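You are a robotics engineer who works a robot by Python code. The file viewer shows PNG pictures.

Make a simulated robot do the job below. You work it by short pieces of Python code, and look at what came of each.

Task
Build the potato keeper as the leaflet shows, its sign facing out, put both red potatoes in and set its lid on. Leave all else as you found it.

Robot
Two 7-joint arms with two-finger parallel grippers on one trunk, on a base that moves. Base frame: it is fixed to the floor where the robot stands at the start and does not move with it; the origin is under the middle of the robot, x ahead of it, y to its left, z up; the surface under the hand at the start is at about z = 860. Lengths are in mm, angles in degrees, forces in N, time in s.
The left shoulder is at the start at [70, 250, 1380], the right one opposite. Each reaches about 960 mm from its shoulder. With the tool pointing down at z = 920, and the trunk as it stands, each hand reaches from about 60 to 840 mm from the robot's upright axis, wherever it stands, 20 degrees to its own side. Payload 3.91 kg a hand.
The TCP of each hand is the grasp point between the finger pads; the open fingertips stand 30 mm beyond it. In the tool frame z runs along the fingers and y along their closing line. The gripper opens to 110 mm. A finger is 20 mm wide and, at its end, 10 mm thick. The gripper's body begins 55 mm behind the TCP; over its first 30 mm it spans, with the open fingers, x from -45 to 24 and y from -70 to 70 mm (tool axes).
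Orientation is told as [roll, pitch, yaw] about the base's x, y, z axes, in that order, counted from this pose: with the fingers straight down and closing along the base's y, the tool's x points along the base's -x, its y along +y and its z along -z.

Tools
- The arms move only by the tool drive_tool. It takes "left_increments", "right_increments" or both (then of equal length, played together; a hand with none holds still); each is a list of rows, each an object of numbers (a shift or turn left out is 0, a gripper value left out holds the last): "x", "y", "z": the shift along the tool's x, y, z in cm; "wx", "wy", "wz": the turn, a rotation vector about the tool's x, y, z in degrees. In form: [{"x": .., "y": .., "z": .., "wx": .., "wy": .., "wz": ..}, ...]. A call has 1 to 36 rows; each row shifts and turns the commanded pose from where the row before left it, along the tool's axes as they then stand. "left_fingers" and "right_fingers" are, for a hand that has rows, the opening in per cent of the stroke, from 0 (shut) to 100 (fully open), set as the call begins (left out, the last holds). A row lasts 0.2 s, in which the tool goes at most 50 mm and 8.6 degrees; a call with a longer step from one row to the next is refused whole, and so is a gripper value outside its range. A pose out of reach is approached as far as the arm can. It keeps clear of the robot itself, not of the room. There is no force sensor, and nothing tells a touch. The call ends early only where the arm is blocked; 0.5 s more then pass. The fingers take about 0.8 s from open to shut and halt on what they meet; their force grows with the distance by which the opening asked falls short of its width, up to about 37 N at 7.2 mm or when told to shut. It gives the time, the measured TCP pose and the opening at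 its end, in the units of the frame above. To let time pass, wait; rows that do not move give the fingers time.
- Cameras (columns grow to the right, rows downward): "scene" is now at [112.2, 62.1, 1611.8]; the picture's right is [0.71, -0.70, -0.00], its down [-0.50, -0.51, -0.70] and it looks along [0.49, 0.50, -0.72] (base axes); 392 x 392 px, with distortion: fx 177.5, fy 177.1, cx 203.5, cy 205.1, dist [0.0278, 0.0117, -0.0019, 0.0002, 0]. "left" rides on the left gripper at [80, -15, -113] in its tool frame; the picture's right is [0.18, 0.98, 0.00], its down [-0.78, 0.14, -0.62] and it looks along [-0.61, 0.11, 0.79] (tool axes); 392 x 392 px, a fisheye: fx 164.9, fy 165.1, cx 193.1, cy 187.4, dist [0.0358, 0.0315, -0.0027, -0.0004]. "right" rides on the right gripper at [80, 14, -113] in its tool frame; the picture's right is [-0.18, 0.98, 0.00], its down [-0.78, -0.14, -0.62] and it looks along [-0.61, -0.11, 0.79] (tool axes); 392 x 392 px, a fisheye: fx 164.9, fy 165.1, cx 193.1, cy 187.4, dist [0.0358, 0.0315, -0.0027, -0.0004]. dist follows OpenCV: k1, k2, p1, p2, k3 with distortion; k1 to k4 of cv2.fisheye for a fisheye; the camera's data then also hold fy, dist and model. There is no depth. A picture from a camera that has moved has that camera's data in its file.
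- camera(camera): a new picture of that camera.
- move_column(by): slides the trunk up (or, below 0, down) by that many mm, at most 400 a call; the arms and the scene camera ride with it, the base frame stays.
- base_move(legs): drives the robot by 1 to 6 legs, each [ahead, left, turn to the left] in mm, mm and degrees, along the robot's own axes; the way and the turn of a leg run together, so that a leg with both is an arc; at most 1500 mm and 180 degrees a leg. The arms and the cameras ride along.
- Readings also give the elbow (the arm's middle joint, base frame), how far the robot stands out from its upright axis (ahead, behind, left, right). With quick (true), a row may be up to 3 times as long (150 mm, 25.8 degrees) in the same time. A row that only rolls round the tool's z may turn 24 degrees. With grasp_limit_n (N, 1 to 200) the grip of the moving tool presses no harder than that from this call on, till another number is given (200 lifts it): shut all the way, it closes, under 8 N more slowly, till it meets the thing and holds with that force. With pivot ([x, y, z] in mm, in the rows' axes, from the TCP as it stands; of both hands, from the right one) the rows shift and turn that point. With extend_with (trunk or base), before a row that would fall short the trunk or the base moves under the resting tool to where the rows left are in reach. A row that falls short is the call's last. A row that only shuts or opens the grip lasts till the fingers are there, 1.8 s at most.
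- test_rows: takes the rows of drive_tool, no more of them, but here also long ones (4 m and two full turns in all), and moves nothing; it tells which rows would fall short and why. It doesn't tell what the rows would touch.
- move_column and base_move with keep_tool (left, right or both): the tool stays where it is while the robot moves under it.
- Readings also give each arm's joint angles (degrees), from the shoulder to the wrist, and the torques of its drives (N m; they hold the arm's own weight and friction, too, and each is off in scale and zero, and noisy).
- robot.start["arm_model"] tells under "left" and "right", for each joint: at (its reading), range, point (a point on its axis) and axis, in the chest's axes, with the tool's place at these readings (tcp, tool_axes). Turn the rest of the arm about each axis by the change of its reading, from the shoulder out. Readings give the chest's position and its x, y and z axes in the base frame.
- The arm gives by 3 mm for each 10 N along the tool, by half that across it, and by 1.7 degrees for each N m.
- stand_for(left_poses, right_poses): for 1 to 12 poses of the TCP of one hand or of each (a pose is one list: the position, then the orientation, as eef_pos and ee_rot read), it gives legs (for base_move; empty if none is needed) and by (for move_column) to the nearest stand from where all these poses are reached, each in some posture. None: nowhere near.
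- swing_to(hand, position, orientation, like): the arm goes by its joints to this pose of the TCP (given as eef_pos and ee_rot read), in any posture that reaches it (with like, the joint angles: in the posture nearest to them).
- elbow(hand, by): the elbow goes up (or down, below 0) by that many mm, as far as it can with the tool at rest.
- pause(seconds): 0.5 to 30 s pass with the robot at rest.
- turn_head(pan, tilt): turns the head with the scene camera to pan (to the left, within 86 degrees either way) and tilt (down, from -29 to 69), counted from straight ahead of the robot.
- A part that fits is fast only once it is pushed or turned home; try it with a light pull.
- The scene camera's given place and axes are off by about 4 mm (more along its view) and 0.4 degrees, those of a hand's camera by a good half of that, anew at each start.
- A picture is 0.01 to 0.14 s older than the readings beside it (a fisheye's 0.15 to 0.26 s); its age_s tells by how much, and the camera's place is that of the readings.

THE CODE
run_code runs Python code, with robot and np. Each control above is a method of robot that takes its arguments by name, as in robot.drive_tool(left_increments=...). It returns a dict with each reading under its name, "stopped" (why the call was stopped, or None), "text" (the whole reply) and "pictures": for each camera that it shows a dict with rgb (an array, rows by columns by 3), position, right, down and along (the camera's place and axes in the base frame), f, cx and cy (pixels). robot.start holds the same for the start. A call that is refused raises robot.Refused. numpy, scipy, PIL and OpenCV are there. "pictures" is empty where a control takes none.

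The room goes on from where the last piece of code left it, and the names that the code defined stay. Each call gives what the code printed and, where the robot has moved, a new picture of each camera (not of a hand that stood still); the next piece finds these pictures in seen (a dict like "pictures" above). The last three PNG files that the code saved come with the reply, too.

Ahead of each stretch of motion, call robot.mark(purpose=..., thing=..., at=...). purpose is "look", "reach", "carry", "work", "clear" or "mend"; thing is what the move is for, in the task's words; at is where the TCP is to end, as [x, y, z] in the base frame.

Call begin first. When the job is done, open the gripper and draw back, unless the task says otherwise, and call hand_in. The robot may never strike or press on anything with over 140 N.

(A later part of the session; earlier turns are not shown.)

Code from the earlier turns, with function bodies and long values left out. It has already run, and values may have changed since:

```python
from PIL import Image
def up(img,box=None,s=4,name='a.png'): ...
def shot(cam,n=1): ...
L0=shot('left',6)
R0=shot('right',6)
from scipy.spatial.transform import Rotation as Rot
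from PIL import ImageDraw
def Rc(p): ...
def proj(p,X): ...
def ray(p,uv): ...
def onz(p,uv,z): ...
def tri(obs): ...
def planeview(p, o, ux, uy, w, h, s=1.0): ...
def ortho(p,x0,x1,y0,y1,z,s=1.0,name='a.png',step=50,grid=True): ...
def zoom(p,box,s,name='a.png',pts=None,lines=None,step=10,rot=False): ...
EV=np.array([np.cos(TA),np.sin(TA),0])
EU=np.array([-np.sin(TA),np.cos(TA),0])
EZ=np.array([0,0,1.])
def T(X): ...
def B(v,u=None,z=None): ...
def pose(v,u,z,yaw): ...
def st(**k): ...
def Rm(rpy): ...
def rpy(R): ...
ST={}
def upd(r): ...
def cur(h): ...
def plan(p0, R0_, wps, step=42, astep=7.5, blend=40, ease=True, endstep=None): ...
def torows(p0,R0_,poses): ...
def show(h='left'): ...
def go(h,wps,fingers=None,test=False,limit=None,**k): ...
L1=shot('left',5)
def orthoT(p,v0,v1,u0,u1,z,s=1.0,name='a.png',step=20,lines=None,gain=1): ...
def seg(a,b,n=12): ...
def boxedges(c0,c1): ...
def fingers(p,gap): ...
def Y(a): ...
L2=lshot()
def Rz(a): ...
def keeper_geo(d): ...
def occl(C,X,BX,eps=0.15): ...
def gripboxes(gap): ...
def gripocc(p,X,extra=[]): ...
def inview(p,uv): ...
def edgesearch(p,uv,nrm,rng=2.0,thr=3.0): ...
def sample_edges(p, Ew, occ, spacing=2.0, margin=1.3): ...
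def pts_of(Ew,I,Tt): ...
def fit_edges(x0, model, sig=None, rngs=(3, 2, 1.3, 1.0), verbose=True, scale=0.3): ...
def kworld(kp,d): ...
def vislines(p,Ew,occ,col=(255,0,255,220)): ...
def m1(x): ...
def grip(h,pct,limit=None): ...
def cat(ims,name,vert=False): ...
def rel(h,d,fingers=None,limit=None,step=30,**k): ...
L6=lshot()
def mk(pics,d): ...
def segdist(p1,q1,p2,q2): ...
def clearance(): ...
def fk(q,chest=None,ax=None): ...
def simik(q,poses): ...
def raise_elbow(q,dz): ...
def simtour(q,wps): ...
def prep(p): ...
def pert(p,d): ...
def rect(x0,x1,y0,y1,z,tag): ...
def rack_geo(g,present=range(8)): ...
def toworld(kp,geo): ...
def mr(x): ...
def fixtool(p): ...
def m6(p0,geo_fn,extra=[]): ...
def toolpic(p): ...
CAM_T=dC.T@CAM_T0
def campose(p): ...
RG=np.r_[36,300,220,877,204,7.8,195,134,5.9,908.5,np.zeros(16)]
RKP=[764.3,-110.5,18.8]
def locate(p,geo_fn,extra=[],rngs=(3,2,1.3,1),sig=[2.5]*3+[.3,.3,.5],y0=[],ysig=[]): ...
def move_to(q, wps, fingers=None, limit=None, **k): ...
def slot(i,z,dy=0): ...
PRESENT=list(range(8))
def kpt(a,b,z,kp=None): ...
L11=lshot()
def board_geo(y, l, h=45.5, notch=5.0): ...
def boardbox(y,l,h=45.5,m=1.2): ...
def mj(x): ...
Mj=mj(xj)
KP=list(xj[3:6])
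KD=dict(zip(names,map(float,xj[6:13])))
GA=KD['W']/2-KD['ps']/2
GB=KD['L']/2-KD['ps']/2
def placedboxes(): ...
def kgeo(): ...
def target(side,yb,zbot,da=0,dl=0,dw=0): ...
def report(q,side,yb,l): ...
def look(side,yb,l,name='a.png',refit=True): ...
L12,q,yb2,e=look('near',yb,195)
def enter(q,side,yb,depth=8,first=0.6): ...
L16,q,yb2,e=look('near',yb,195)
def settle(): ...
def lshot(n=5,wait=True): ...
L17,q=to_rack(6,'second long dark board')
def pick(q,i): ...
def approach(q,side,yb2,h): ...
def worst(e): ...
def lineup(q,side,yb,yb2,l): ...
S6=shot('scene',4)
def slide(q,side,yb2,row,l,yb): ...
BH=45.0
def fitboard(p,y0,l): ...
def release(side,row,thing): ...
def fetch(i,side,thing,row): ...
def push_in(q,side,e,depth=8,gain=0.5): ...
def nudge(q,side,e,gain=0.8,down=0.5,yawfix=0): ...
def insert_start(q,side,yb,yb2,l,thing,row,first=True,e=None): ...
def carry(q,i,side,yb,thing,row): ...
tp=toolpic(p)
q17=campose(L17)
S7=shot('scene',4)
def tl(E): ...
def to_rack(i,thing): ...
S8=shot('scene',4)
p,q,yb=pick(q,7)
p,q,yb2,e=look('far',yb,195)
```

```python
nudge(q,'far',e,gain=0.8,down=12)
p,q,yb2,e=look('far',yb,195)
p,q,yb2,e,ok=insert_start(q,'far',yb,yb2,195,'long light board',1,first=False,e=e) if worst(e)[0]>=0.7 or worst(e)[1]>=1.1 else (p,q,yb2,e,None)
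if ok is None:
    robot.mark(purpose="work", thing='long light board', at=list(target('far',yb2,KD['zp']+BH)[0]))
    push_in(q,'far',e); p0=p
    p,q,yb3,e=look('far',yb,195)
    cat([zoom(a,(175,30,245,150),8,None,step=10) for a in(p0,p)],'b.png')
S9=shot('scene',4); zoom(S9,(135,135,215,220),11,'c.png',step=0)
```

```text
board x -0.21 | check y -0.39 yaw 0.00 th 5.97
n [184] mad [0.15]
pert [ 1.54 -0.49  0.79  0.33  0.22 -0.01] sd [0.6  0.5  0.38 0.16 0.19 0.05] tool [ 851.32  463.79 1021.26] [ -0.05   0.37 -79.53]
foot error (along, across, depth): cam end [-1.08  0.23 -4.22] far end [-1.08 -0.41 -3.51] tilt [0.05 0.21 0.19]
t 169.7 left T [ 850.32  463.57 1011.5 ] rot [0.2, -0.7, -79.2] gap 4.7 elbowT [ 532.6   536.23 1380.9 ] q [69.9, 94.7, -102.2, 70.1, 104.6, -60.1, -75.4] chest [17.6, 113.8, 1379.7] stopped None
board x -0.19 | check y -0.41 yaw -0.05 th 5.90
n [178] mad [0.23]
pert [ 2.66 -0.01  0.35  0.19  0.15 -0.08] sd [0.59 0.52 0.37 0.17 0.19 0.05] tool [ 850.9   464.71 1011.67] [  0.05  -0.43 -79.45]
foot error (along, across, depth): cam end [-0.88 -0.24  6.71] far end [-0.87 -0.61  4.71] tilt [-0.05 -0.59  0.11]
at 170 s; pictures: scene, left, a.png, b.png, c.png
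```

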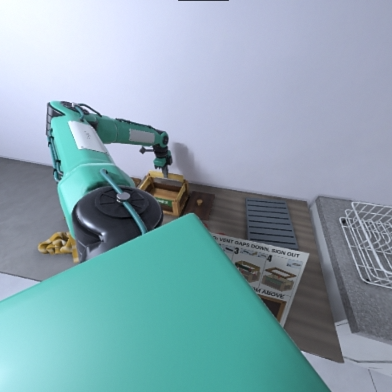

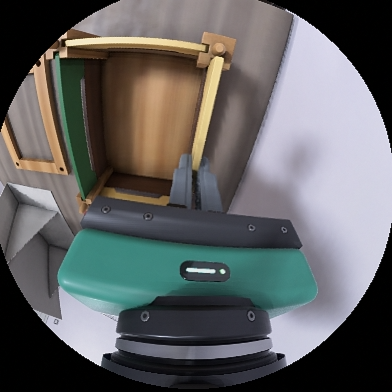

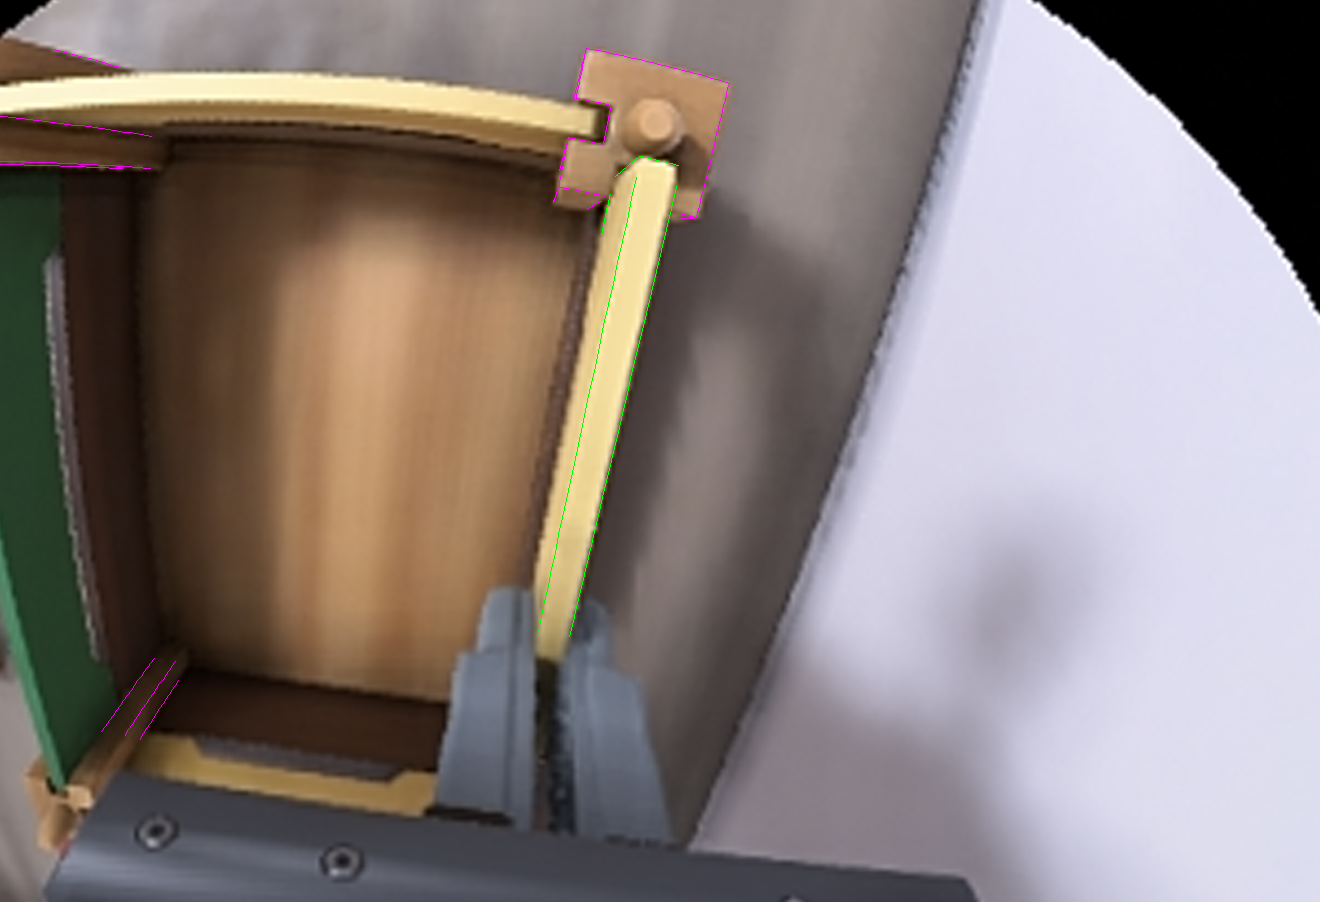

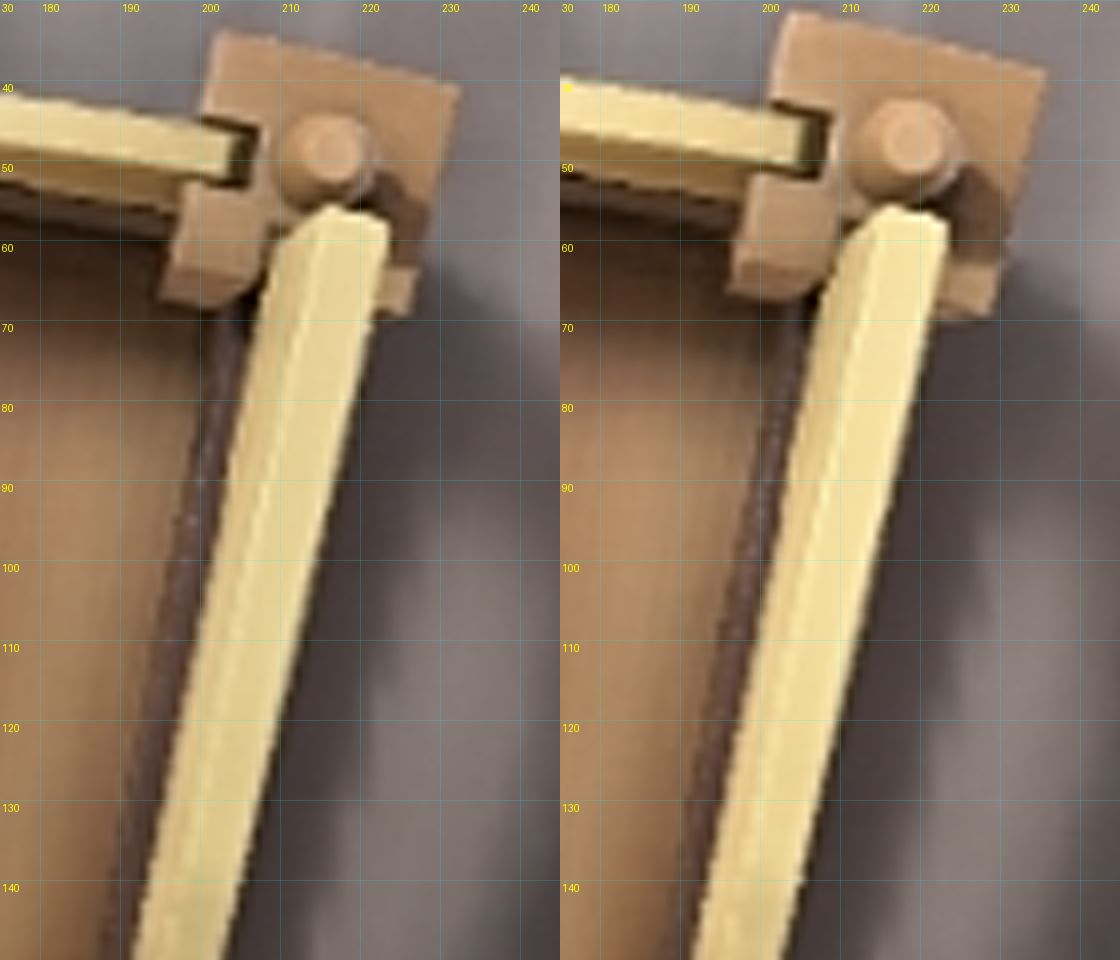

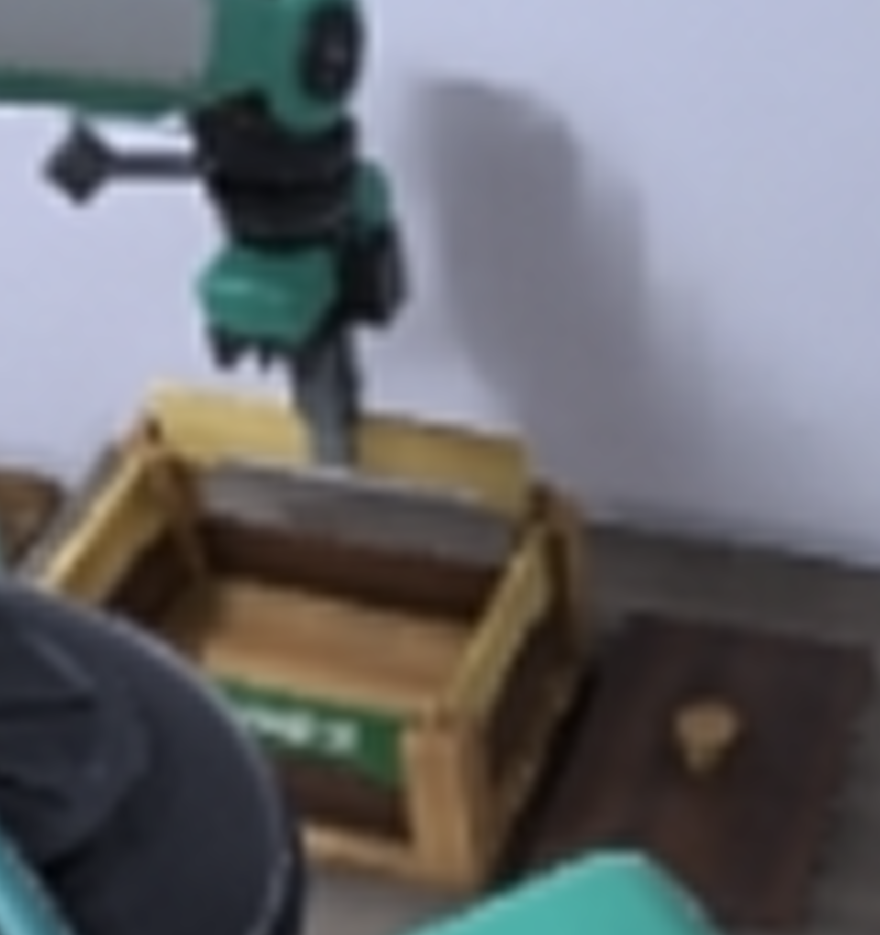

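```python
print(ST['left_joint torques'],ST['left_ee_rot'],T(ST['left_eef_pos']))
a=p0['rgb'].astype(float);b=p['rgb'].astype(float)
d=np.clip(128+2*(b-a),0,255).astype(np.uint8)
zoom(d,(170,40,240,180),8,'a.png',step=0)
t,Rt,pts,axs=fk(ST['left_joint angles']); print(axs[4:]@Rt)
cat([zoom(s,(145,160,195,195),14,None,step=5) for s in(S6,S9)],'b.png')
```

```text
[4.38, 7.09, 7.57, -0.03, 0.32, 0.14, 0.05] [0.2, -0.7, -79.3] [ 850.44  463.65 1011.4 ]
[[ 0.22 -0.84 -0.5 ]
 [-0.97 -0.25 -0.  ]
 [ 0.   -0.   -1.  ]]
at 170 s; pictures: a.png, b.png
```

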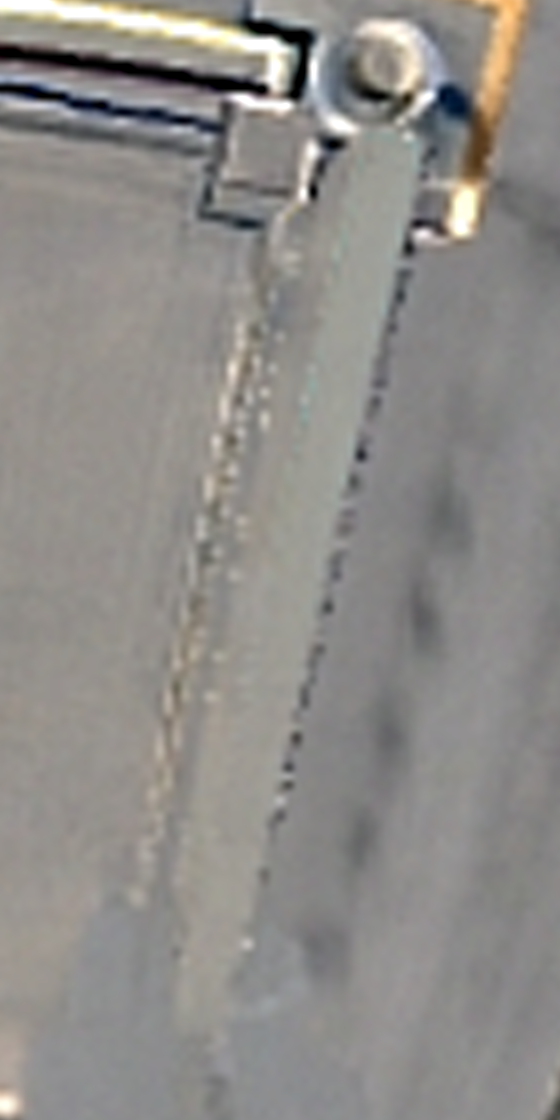

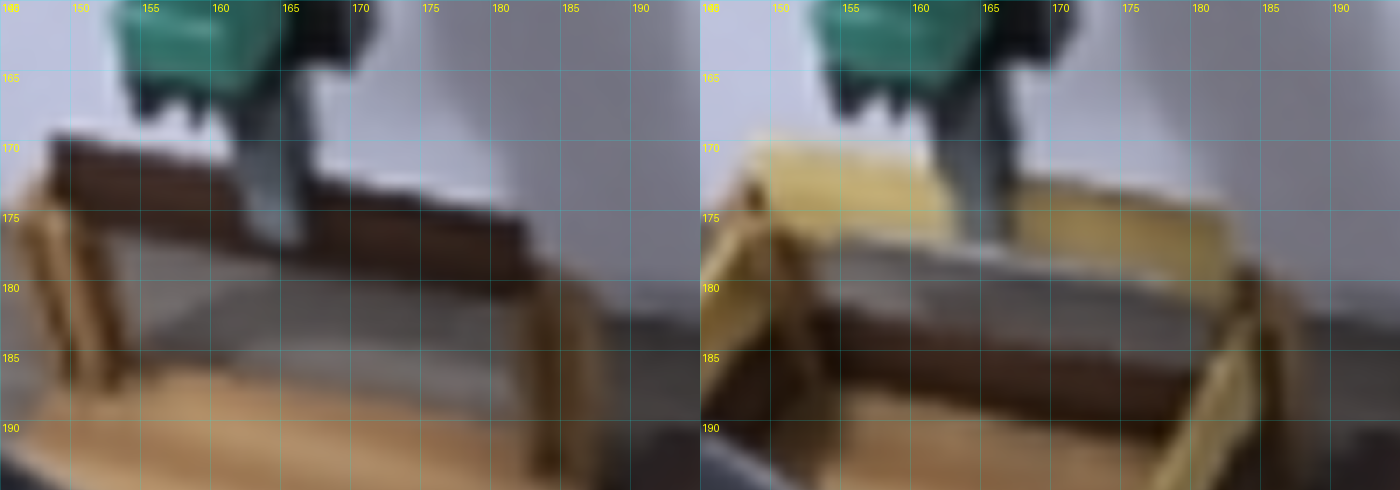

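```python
Rb=Y(KP[2]-90)
upd(robot.drive_tool(left_increments=torows(q['tcp'],q['Rt'],[(q['tcp']+Rb@np.array([1.2,0.4,0]),q['Rt'])])))
p,q,yb3,e=look('far',yb,195); print(ST['left_joint torques'],ST['left_ee_rot'],T(ST['left_eef_pos']))
```

```text
board x -0.19 | check y -0.38 yaw -0.08 th 5.89
n [172] mad [0.16]
pert [ 1.63 -0.02  1.14  0.28  0.25 -0.03] sd [0.5  0.54 0.33 0.18 0.16 0.05] tool [ 851.67  465.05 1009.12] [ -0.04   0.43 -79.53]
foot error (along, across, depth): cam end [0.24 0.58 7.8 ] far end [ 0.25 -0.06  8.73] tilt [0.04 0.27 0.19]
[5.69, 9.23, 8.4, -0.81, 0.24, -0.01, 0.07] [0.2, 0.1, -79.4] [ 851.4   463.86 1008.4 ]
at 171 s; pictures: scene, a.png
```

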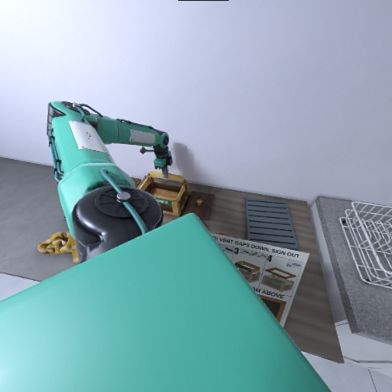

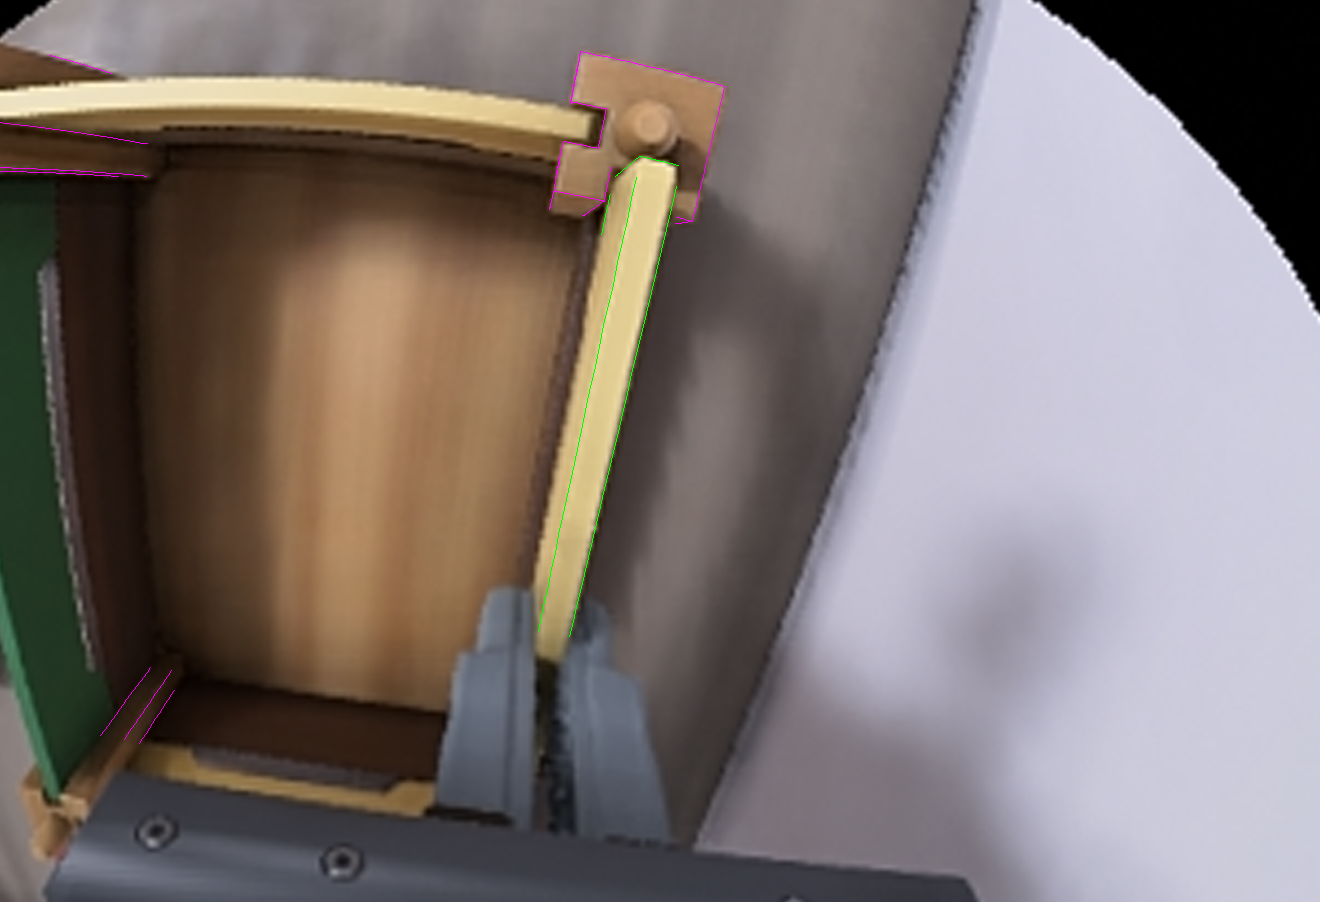

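```python
p,q,yb3,e=slide(q,'far',yb2,1,195,yb)
L26=p
def circ(c,r,z,tag,n=12):
    a=np.linspace(0,2*np.pi,n+1); r2=r*(1+1/np.cos(np.pi/n))/2
    Q=np.stack([c[0]+r2*np.cos(a),c[1]+r2*np.sin(a),np.full(n+1,z)],1); return [(Q[i],Q[i+1],tag) for i in range(n)]
def frame_geo(g,z0=860,bottom=True):
    W,L,bw,bl,th,ha,hb,hr=g; z=z0+th
    E=rect(-W/2,W/2,-L/2,L/2,z,'out')+rect(-W/2+bw,W/2-bw,-L/2+bl,L/2-bl,z,'in')
    BX=[([-W/2,-L/2,z0],[-W/2+bw,L/2,z]),([W/2-bw,-L/2,z0],[W/2,L/2,z]),([-W/2,-L/2,z0],[W/2,-L/2+bl,z]),([-W/2,L/2-bl,z0],[W/2,L/2,z])]
    if bottom: E+=rect(-W/2,W/2,-L/2,L/2,z0+.3,'outb')+rect(-W/2+bw,W/2-bw,-L/2+bl,L/2-bl,z0+.3,'inb')
    for s in(-1,1):
        for t in(-1,1): E+=circ((s*ha,t*hb),hr,z,'hole',8)
    return E,BX
FP_=[campose(a) for a in(L0,L2,L6,L11,L12,L16)]
def mf(x):
    Ew,oc=toworld(x[:3],frame_geo(x[3:11],bottom=False)); out=[]
    for j,a in enumerate(FP_):
        qq=pert(a,x[11+6*j:17+6*j]); out.append((qq,Ew,lambda X,qq=qq:oc(qq['position'],X)|gripocc(qq,X)))
    return out
_se=sample_edges
def sample_edges(p,Ew,occ,spacing=2.0,margin=1.0): return _se(p,Ew,occ,spacing,margin)
xf,sd,_=fit_edges(np.r_[503,458,11.3,180,240,28,28,12,76.2,106.2,5.5,np.zeros(36)],mf,sig=[9,9,3,3,3,3,3,4,3,3,2]+([1]*3+[.15]*3)*6,rngs=(4,2.5,1.6,1.2))
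print(xf[:11],sd[:11]); print(xf[11:].reshape(-1,6))
Mf=mf(xf); zoom(L11,(35,40,150,185),7,'a.png',lines=vislines(*Mf[3]),step=0)
zoom(L16,(30,25,130,110),10,'b.png',step=0,lines=vislines(*Mf[5]))
zoom(L11,(305,75,350,120),20,'c.png',step=5)
```

```text
t 172.3 left T [851.85 465.1  972.  ] rot [0.3, 0.3, -79.4] gap 4.7 elbowT [ 545.96  519.9  1369.3 ] q [66.3, 91.1, -105.3, 66.8, 107.6, -54.6, -76.4] chest [17.6, 111.7, 1381.0] stopped None
[4.48, 9.66, 5.91, -1.59, 0.54, -0.07, 0.0]
board x -0.34 | check y -0.39 yaw -0.02 th 5.90
n [170] mad [0.17]
pert [ 1.37  0.14  0.64  0.16  0.11 -0.11] sd [0.31 0.37 0.26 0.16 0.14 0.07] tool [851.33 464.76 972.05] [  0.14   0.66 -79.58]
foot error (along, across, depth): cam end [ 0.07  0.5  44.49] far end [ 0.08 -0.33 46.19] tilt [-0.14  0.5   0.24]
n [203, 107, 124, 203, 200, 117] mad [0.1, 0.08, 0.11, 0.1, 0.1, 0.05]
[502.57 454.54  11.81 179.15 239.28  27.6   27.8   10.97  75.72 105.84   5.77] [1.04 0.72 0.08 0.87 1.18 0.15 0.16 1.58 0.38 0.53 0.07]
[[-0.59  0.13 -0.16  0.07  0.03 -0.07]
 [-0.08  0.32  0.01  0.1   0.04  0.06]
 [-0.72 -2.05 -2.43  0.04 -0.02 -0.02]
 [-0.01  0.21 -0.47  0.12 -0.07  0.01]
 [ 1.06 -0.64  1.58  0.02 -0.17  0.06]
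 [ 1.06  0.29  0.91  0.07  0.04  0.01]]
at 173 s; pictures: scene, left, a.png, b.png, c.png
```

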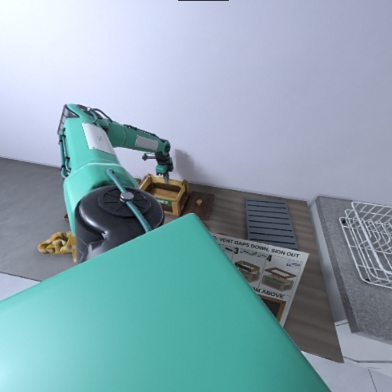

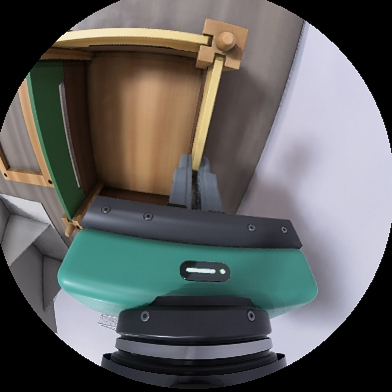

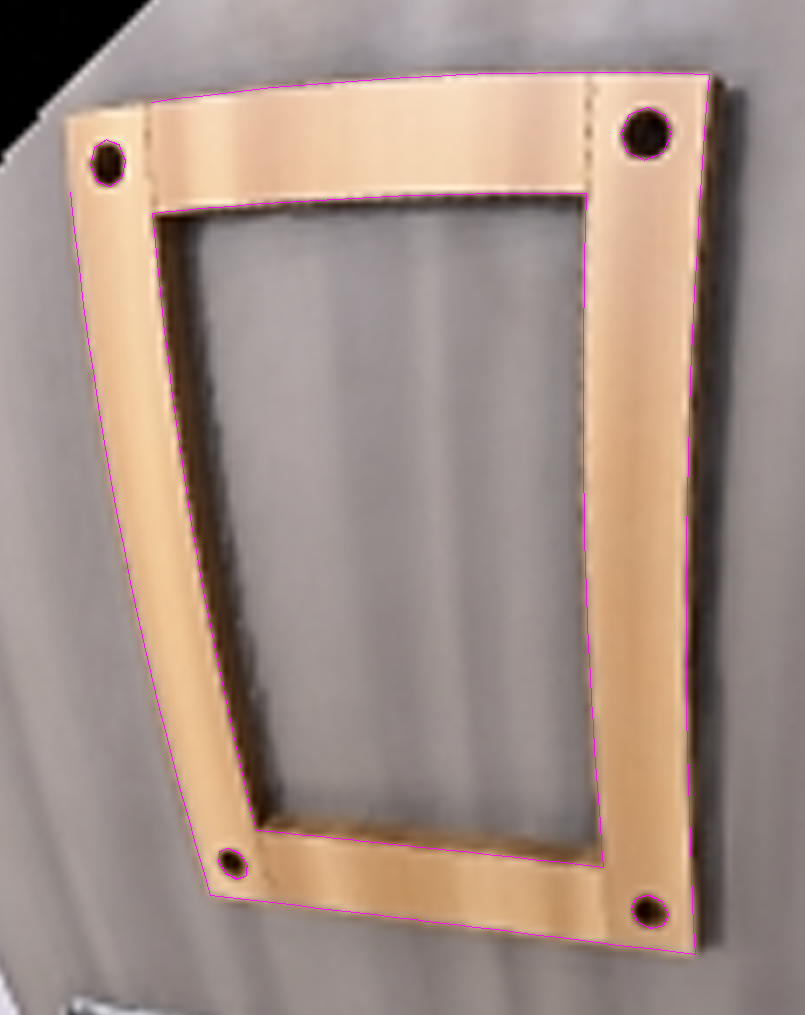

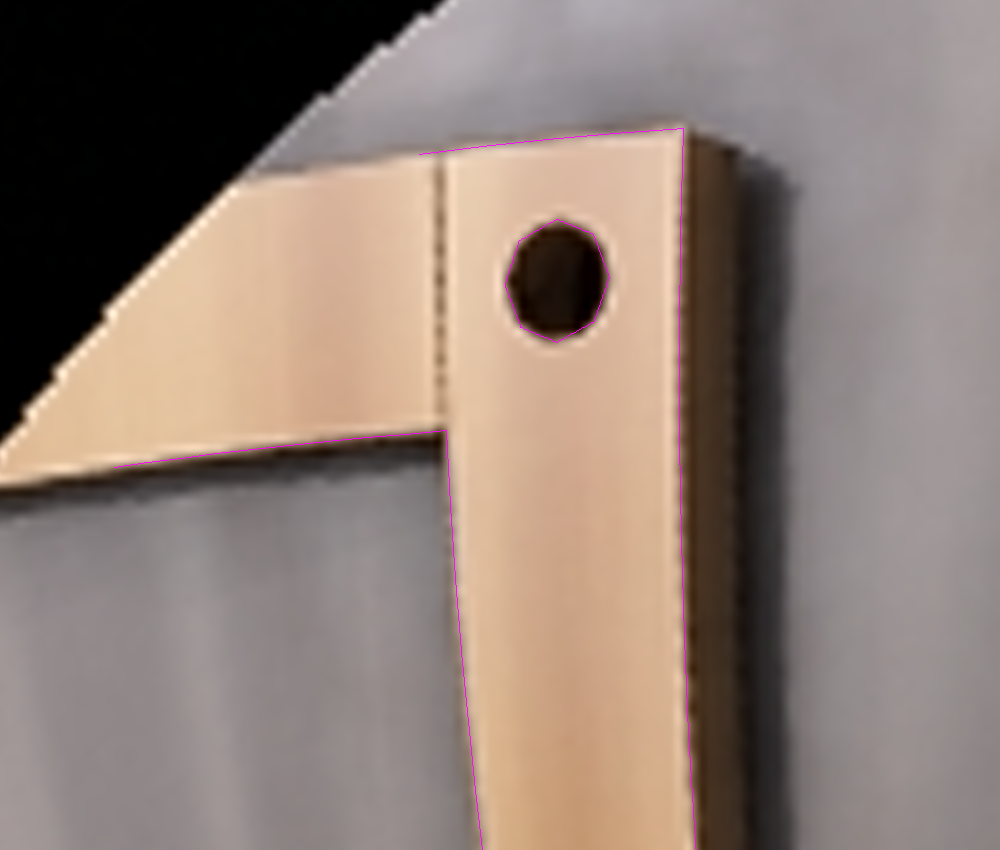

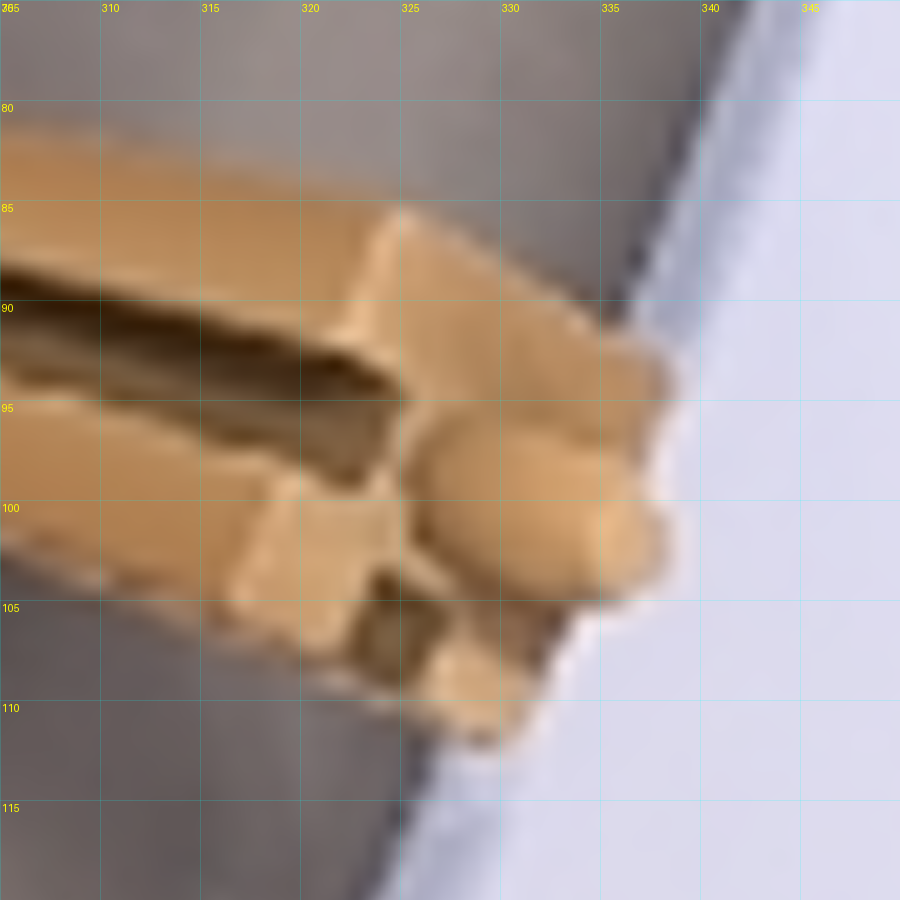

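```python
FKP=[502.6,454.5,11.8]
def fpt(a,b,z): return kpt(a,b,z,FKP)
FY=Y(FKP[2]-90)
simtour(ST['left_joint angles'],[('up',kpt(GA,0,1030),FY),('over',fpt(76.1,0,1030),FY),('frame',fpt(76.1,0,890),FY),('up',fpt(76.1,0,1040),FY),('far',kpt(GA,0,1040),FY),('far',kpt(GA,0,995),FY)])
release('far',1,'long light board')
robot.mark(purpose="reach", thing="top frame", at=list(fpt(76.1,0,891)))
p,R=cur('left')
go('left',[(np.r_[p[:2],1030],None),(fpt(76.1,0,1030),FY),(fpt(76.1,0,925),FY)],fingers=45,blend=[25,45]); clearance()
L27=lshot()
FG=[180,240,27.7,27.8,12,76.1,106.1,5.8]
def fgeo(y): return toworld(FKP,frame_geo(FG[:4]+[y[0]]+FG[5:],z0=870-y[0]))
M,y=locate(L27,fgeo,y0=[12],ysig=[3],rngs=(4,2.5,1.5,1,1)); print('thickness',y)
zoom(L27,(0,0,392,240),3.4,'a.png',lines=vislines(*M),step=0)
```

```text
up       [  70.   95. -100.   70.  103.  -63.  -74.] [ 526.  535. 1384.] clear 274 margin 43 err 0.0
  over     [  63.  124. -108.  120.   83.  -48.  -49.] [ 359.  615. 1472.] clear 223 margin 23 err 0.0
  frame    [  67.  106. -130.  107.   71.  -28.  -36.] [ 463.  581. 1408.] clear 204 margin 17 err 0.0
  up       [  63.  126. -107.  121.   83.  -49.  -50.] [ 352.  616. 1475.] clear 204 margin 18 err 0.0
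  far      [ 70.  96. -98.  70. 102. -64. -74.] [ 523.  538. 1387.] clear 234 margin 23 err 0.0
  far      [  67.   92. -103.   67.  107.  -58.  -75.] [ 539.  523. 1377.] clear 275 margin 44 err 0.0
t 173.6 left T [851.34 464.59 970.3 ] rot [0.4, -0.5, -79.4] gap 23.8 elbowT [ 542.99  521.92 1371.2 ] q [66.1, 91.2, -105.5, 66.8, 108.9, -53.9, -77.3] chest [18.8, 111.8, 1380.6] stopped None
t 176.9 left T [576.11 454.93 926.5 ] rot [-0.2, -0.2, -78.4] gap 50.0 elbowT [ 411.66  607.21 1413.9 ] q [72.2, 114.6, -127.9, 112.3, 72.4, -37.4, -41.9] chest [18.2, 112.6, 1377.3] stopped None
leaflet top to upper arm axis 311, forearm axis 204 shoulder [ 258.96  238.22 1378.15]
n [223] mad [0.13]
pert [ 0.39  0.99 -0.13 -0.07  0.07 -0.07] sd [0.5  0.34 0.34 0.1  0.16 0.04] tool [576.72 456.57 924.69] [ -0.16  -0.19 -78.48]
thickness [19.26]
at 177 s; pictures: scene, left, a.png
```

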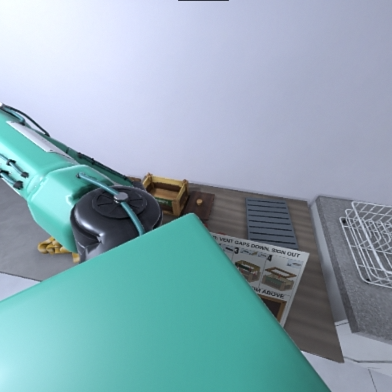

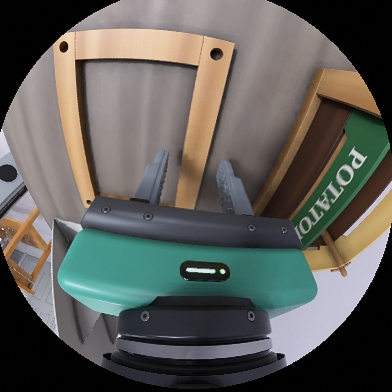

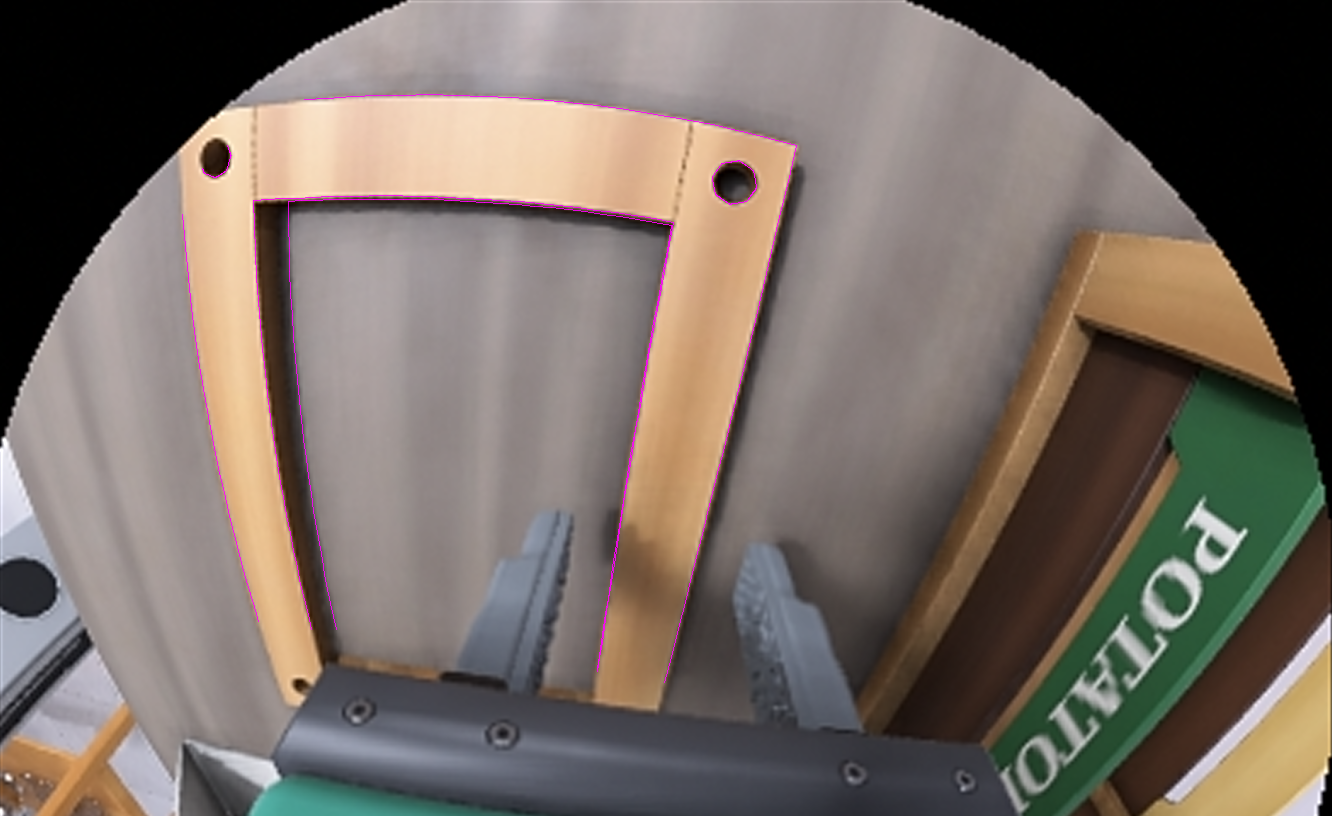

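```python
q=M[0]
def gam(a,g): return (255*(a/255.)**(1/g)).astype(np.uint8)
ax=Rz(FKP[2])
# inner face of the near bar, rectified: columns = along the bar, rows = height 880..845
a=planeview(q,fpt(-90+27.7,85,880),-ax[:,1],-EZ,120,35,8); im1=Image.fromarray(gam(a,1.8))
axk=Rz(KP[2]); a=planeview(q,kpt(-90,125,890),-axk[:,1],-EZ,120,45,8); im2=Image.fromarray(gam(a,1.3))
for im,z0 in((im1,880),(im2,890)):
    d=ImageDraw.Draw(im)
    for z in range(z0,844,-5): d.line([(0,(z0-z)*8),(25,(z0-z)*8)],fill=(0,255,255)); d.text((28,(z0-z)*8-5),str(z),fill=(255,255,0))
cat([im1,im2],'a.png',True)
```

```text
at 177 s; pictures: a.png
```

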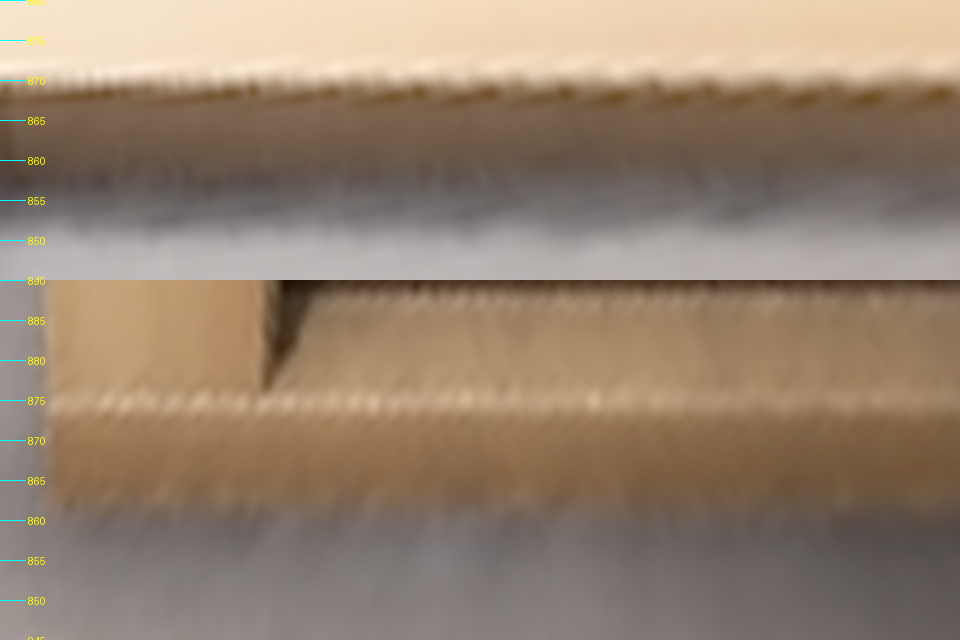

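```python
FG[4]=11.5
def fgeo(y): return toworld(FKP,frame_geo(FG,z0=870-FG[4],bottom=False))
move_to(q,[(fpt(76.15,0,891),FY)],step=16)
L28=lshot(); M,_=locate(L28,fgeo); q=M[0]
d=q['Rt'].T@(fpt(76.15,0,891)-q['tcp']); print(d)
zoom(L28,(0,0,392,240),3.4,'a.png',lines=vislines(*M),step=0)
```

```text
t 178.7 left T [580.37 453.27 891.2 ] rot [0.1, -0.1, -77.9] gap 50.0 elbowT [ 457.61  587.11 1409.3 ] q [69.1, 106.8, -132.1, 107.8, 69.4, -29.5, -34.5] chest [17.5, 113.0, 1382.9] stopped None
n [126] mad [0.1]
pert [ 0.85 -1.62 -0.56  0.1   0.26 -0.05] sd [0.38 0.27 0.27 0.1  0.15 0.04] tool [580.18 453.45 889.47] [ -0.09   0.17 -77.93]
[ 1.74 -1.41 -1.52]
at 179 s; pictures: scene, left, a.png
```

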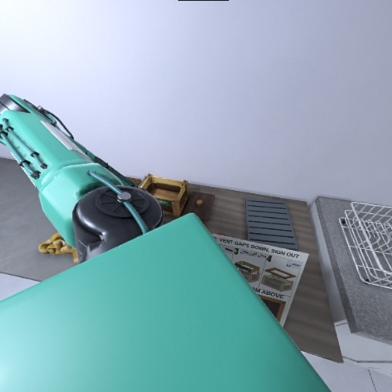

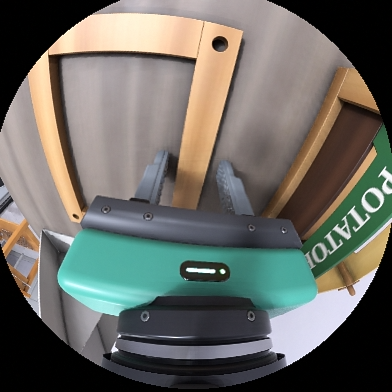

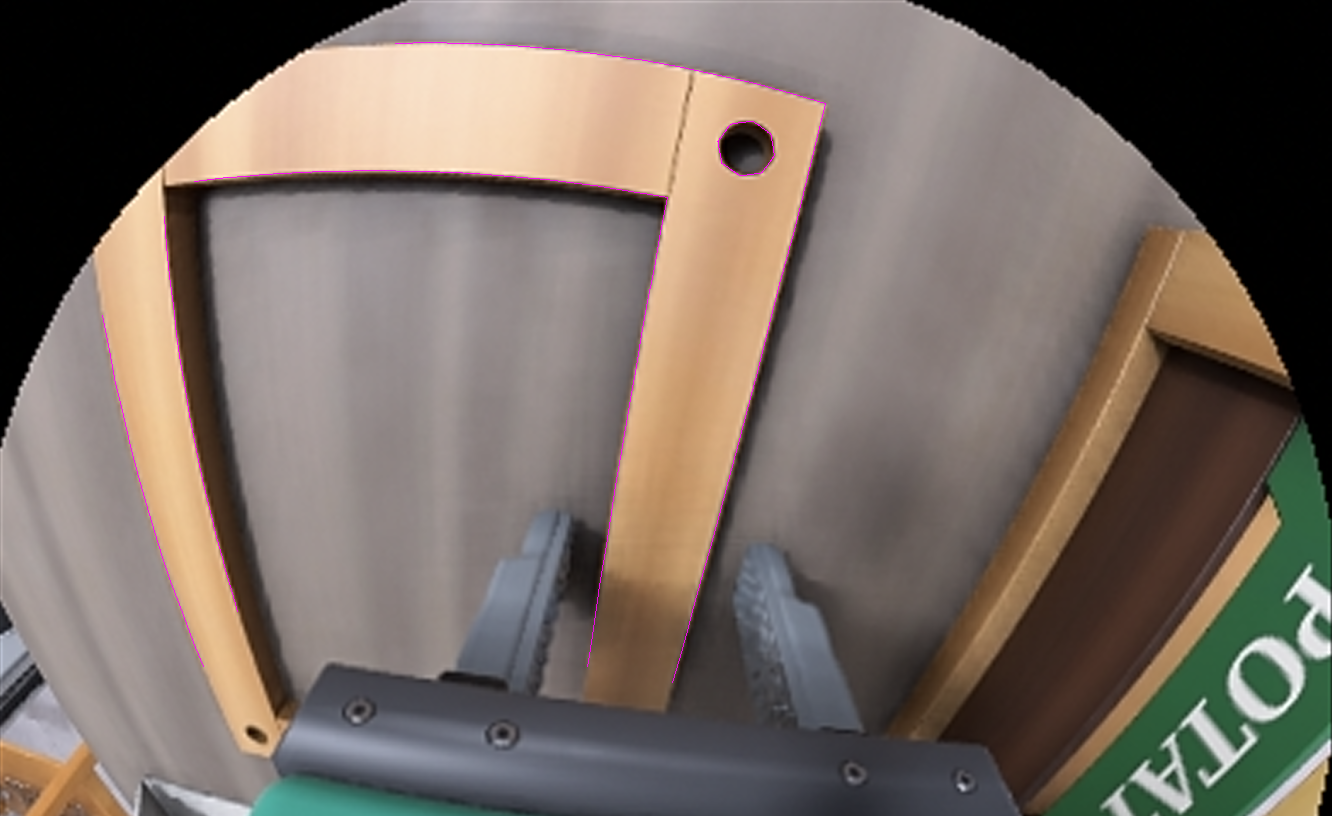

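```python
grip('left',0)
robot.mark(purpose="carry", thing="top frame", at=list(kpt(GA,0,997)))
rel('left',[0,0,40],step=20)
L29=lshot()
# frame in the tool frame: local axes as the keeper's (z up), origin at the centre of its top face
def frame_tool(y):
    R=Rot.from_rotvec(np.radians(y[3:6])).as_matrix()@Y(-90).T; piv=np.array(y[:3])
    o=piv-R@np.array([76.15,0,0]); return R,o
def fitframe(p,y0,sig=[3,2,3,2,2,2]):
    q=toolpic(p); E,BX=frame_geo(FG,z0=-FG[4],bottom=False)
    def m(y):
        R,o=frame_tool(y)
        return [(q,[(R@a+o,R@b+o,t) for a,b,t in E],lambda X:occl(q['position'],X,gripboxes(p['gap']))|occl((q['position']-o)@R,(X-o)@R,BX))]
    y,sd,_=fit_edges(y0,m,sig=sig,rngs=(5,3,2,1.3,1)); print('frame in hand',y,'sd',sd); return y,m(y)[0]
yf,MF=fitframe(L29,[1.7,-.2,19.5,0,0,0])
zoom(L29,(0,0,392,240),3.4,'a.png',lines=vislines(*MF,col=(0,255,0,255)),step=0)
```

```text
t 179.7 left T [580.31 453.48 891.6 ] rot [0.1, 0.0, -77.9] gap 27.5 elbowT [ 458.26  584.23 1405.  ] q [69.1, 106.9, -132.0, 107.9, 69.5, -29.6, -34.5] chest [17.5, 113.0, 1382.8] stopped None
t 180.6 left T [579.52 454.66 932.1 ] rot [0.2, 0.0, -77.9] gap 27.4 elbowT [ 433.33  599.31 1433.8 ] q [64.0, 112.1, -123.0, 112.5, 72.4, -33.8, -38.3] chest [17.0, 112.9, 1383.1] stopped None
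n [115] mad [0.09]
frame in hand [ 1.22 -0.34 19.3  -0.25 -0.34  0.22] sd [0.09 0.11 0.39 0.17 0.13 0.06]
at 181 s; pictures: scene, left, a.png
```

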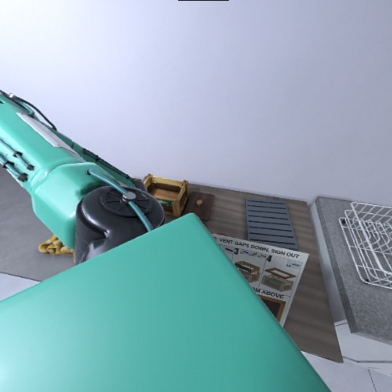

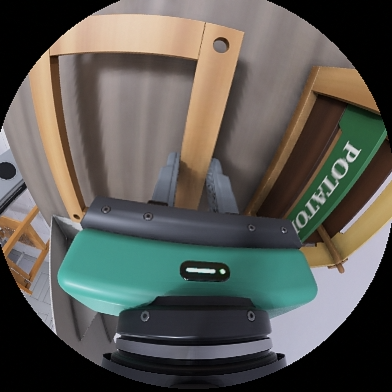

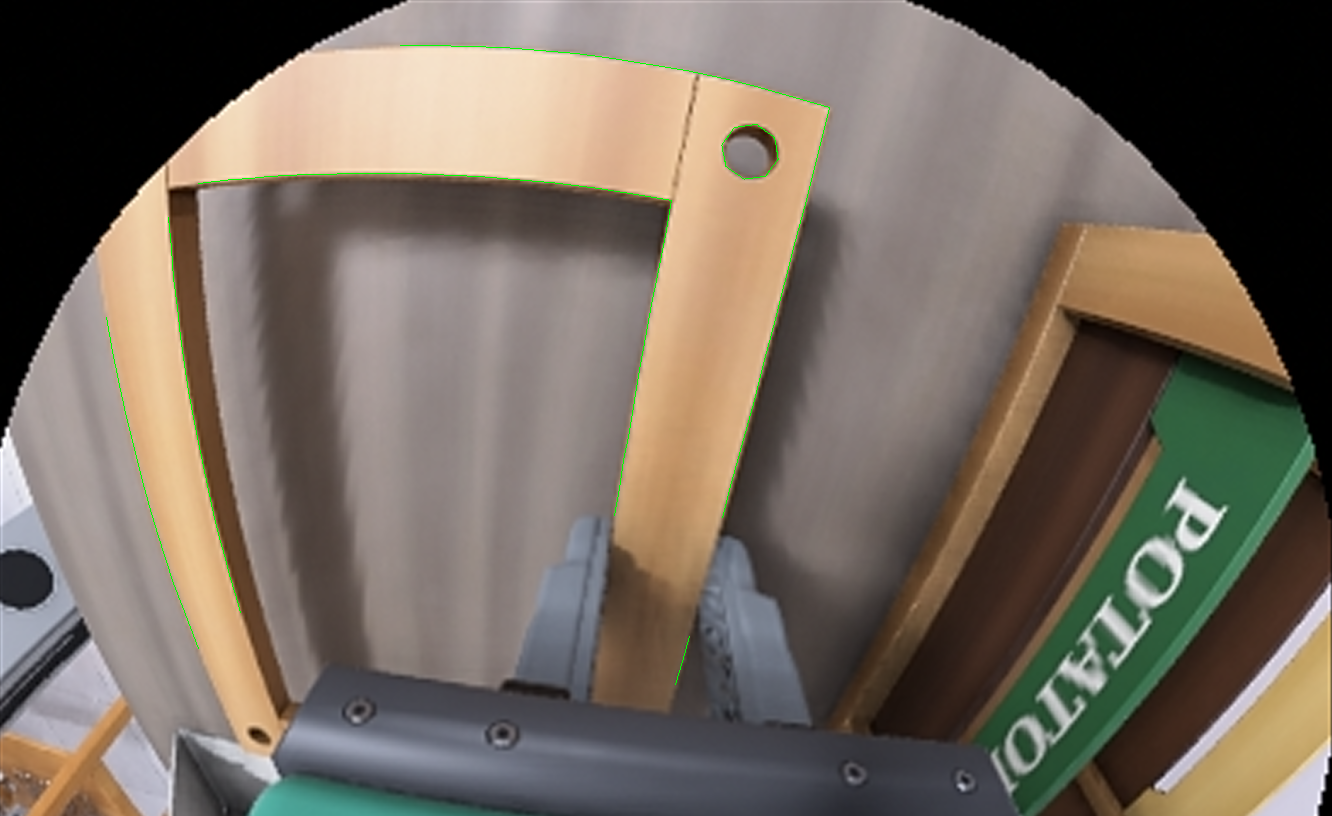

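```python
q11=Mj[-1][0]
zs=np.arange(970,995,.25); er=[np.linalg.norm(proj(q11,kpt(GA,GB,z))-np.array([336.3,101.8])) for z in zs]; PEG=zs[np.argmin(er)]; print('peg top',PEG,min(er))
def ftarget(yf,zbot):
    R,o=frame_tool(yf); Rt=Rz(KP[2])@R.T
    return kpt(0,0,zbot+FG[4])-Rt@o,Rt
t1,R1_=ftarget(yf,PEG+14); print(T(t1),rpy(R1_))
p,R=cur('left'); zt_=t1[2]+22
go('left',[(np.r_[p[:2],zt_],None),(np.r_[t1[:2],zt_],R1_),(t1,R1_)],blend=[35,10],step=36); clearance()
L30=lshot()
yf,MF=fitframe(L30,yf,sig=[1,1,1,1,1,1])
def frameboxes(yf,m=1.5):
    R,o=frame_tool(yf); out=[]
    for a,b in frame_geo(FG,z0=-FG[4])[1]:
        c=np.array([R@np.array([x,y,z])+o for x in(a[0],b[0]) for y in(a[1],b[1]) for z in(a[2],b[2])]); out.append((c.min(0)-m,c.max(0)+m))
    return out
M,_=locate(L30,lambda y:kgeo(),extra=frameboxes(yf),rngs=(3,2,1.3,1))
def freport(q,yf):
    R,o=frame_tool(yf); E=[]
    for a,b in((1,1),(1,-1),(-1,1),(-1,-1)):
        E.append(Rz(KP[2]).T@(q['tcp']+q['Rt']@(R@np.array([a*GA,b*GB,-FG[4]])+o)-kpt(a*GA,b*GB,KD['zt'])))
    print('hole - post top (far-left, far-right, near-left, near-right)\n',np.array(E)); return np.array(E)
freport(M[0],yf)
zoom(L30,(0,0,392,240),3.4,'a.png',lines=vislines(*M)+vislines(*MF,col=(0,255,0,255)),step=0)
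zoom(L30,(185,15,265,95),12,'b.png',step=0)
```

```text
peg top 981.75 0.13575473432846205
[ 851.52  463.31 1026.54] [ -0.25   0.34 -79.22]
t 184.8 left T [ 851.18  461.26 1023.6 ] rot [-0.2, 0.5, -78.9] gap 27.4 elbowT [ 527.42  536.35 1387.1 ] q [63.8, 95.3, -94.8, 71.6, 102.8, -61.8, -73.1] chest [18.7, 113.8, 1382.1] stopped None
leaflet top to upper arm axis 283, forearm axis 345 shoulder [ 259.69  239.3  1382.75]
n [114] mad [0.11]
frame in hand [ 1.28 -0.3  19.45 -0.18 -0.3   0.18] sd [0.08 0.11 0.37 0.16 0.13 0.06]
n [58] mad [0.15]
pert [-20.59  10.63   1.63  -0.07  -0.01   6.31] sd [1.04 0.78 1.66 0.22 0.27 0.17] tool [ 840.39  479.03 1025.26] [ -0.13   0.38 -72.73]
hole - post top (far-left, far-right, near-left, near-right)
 [[-23.5   14.93  28.17]
 [  0.69  16.31  27.86]
 [-22.5   -2.43  28.05]
 [  1.68  -1.05  27.74]]
at 185 s; pictures: scene, left, a.png, b.png
```

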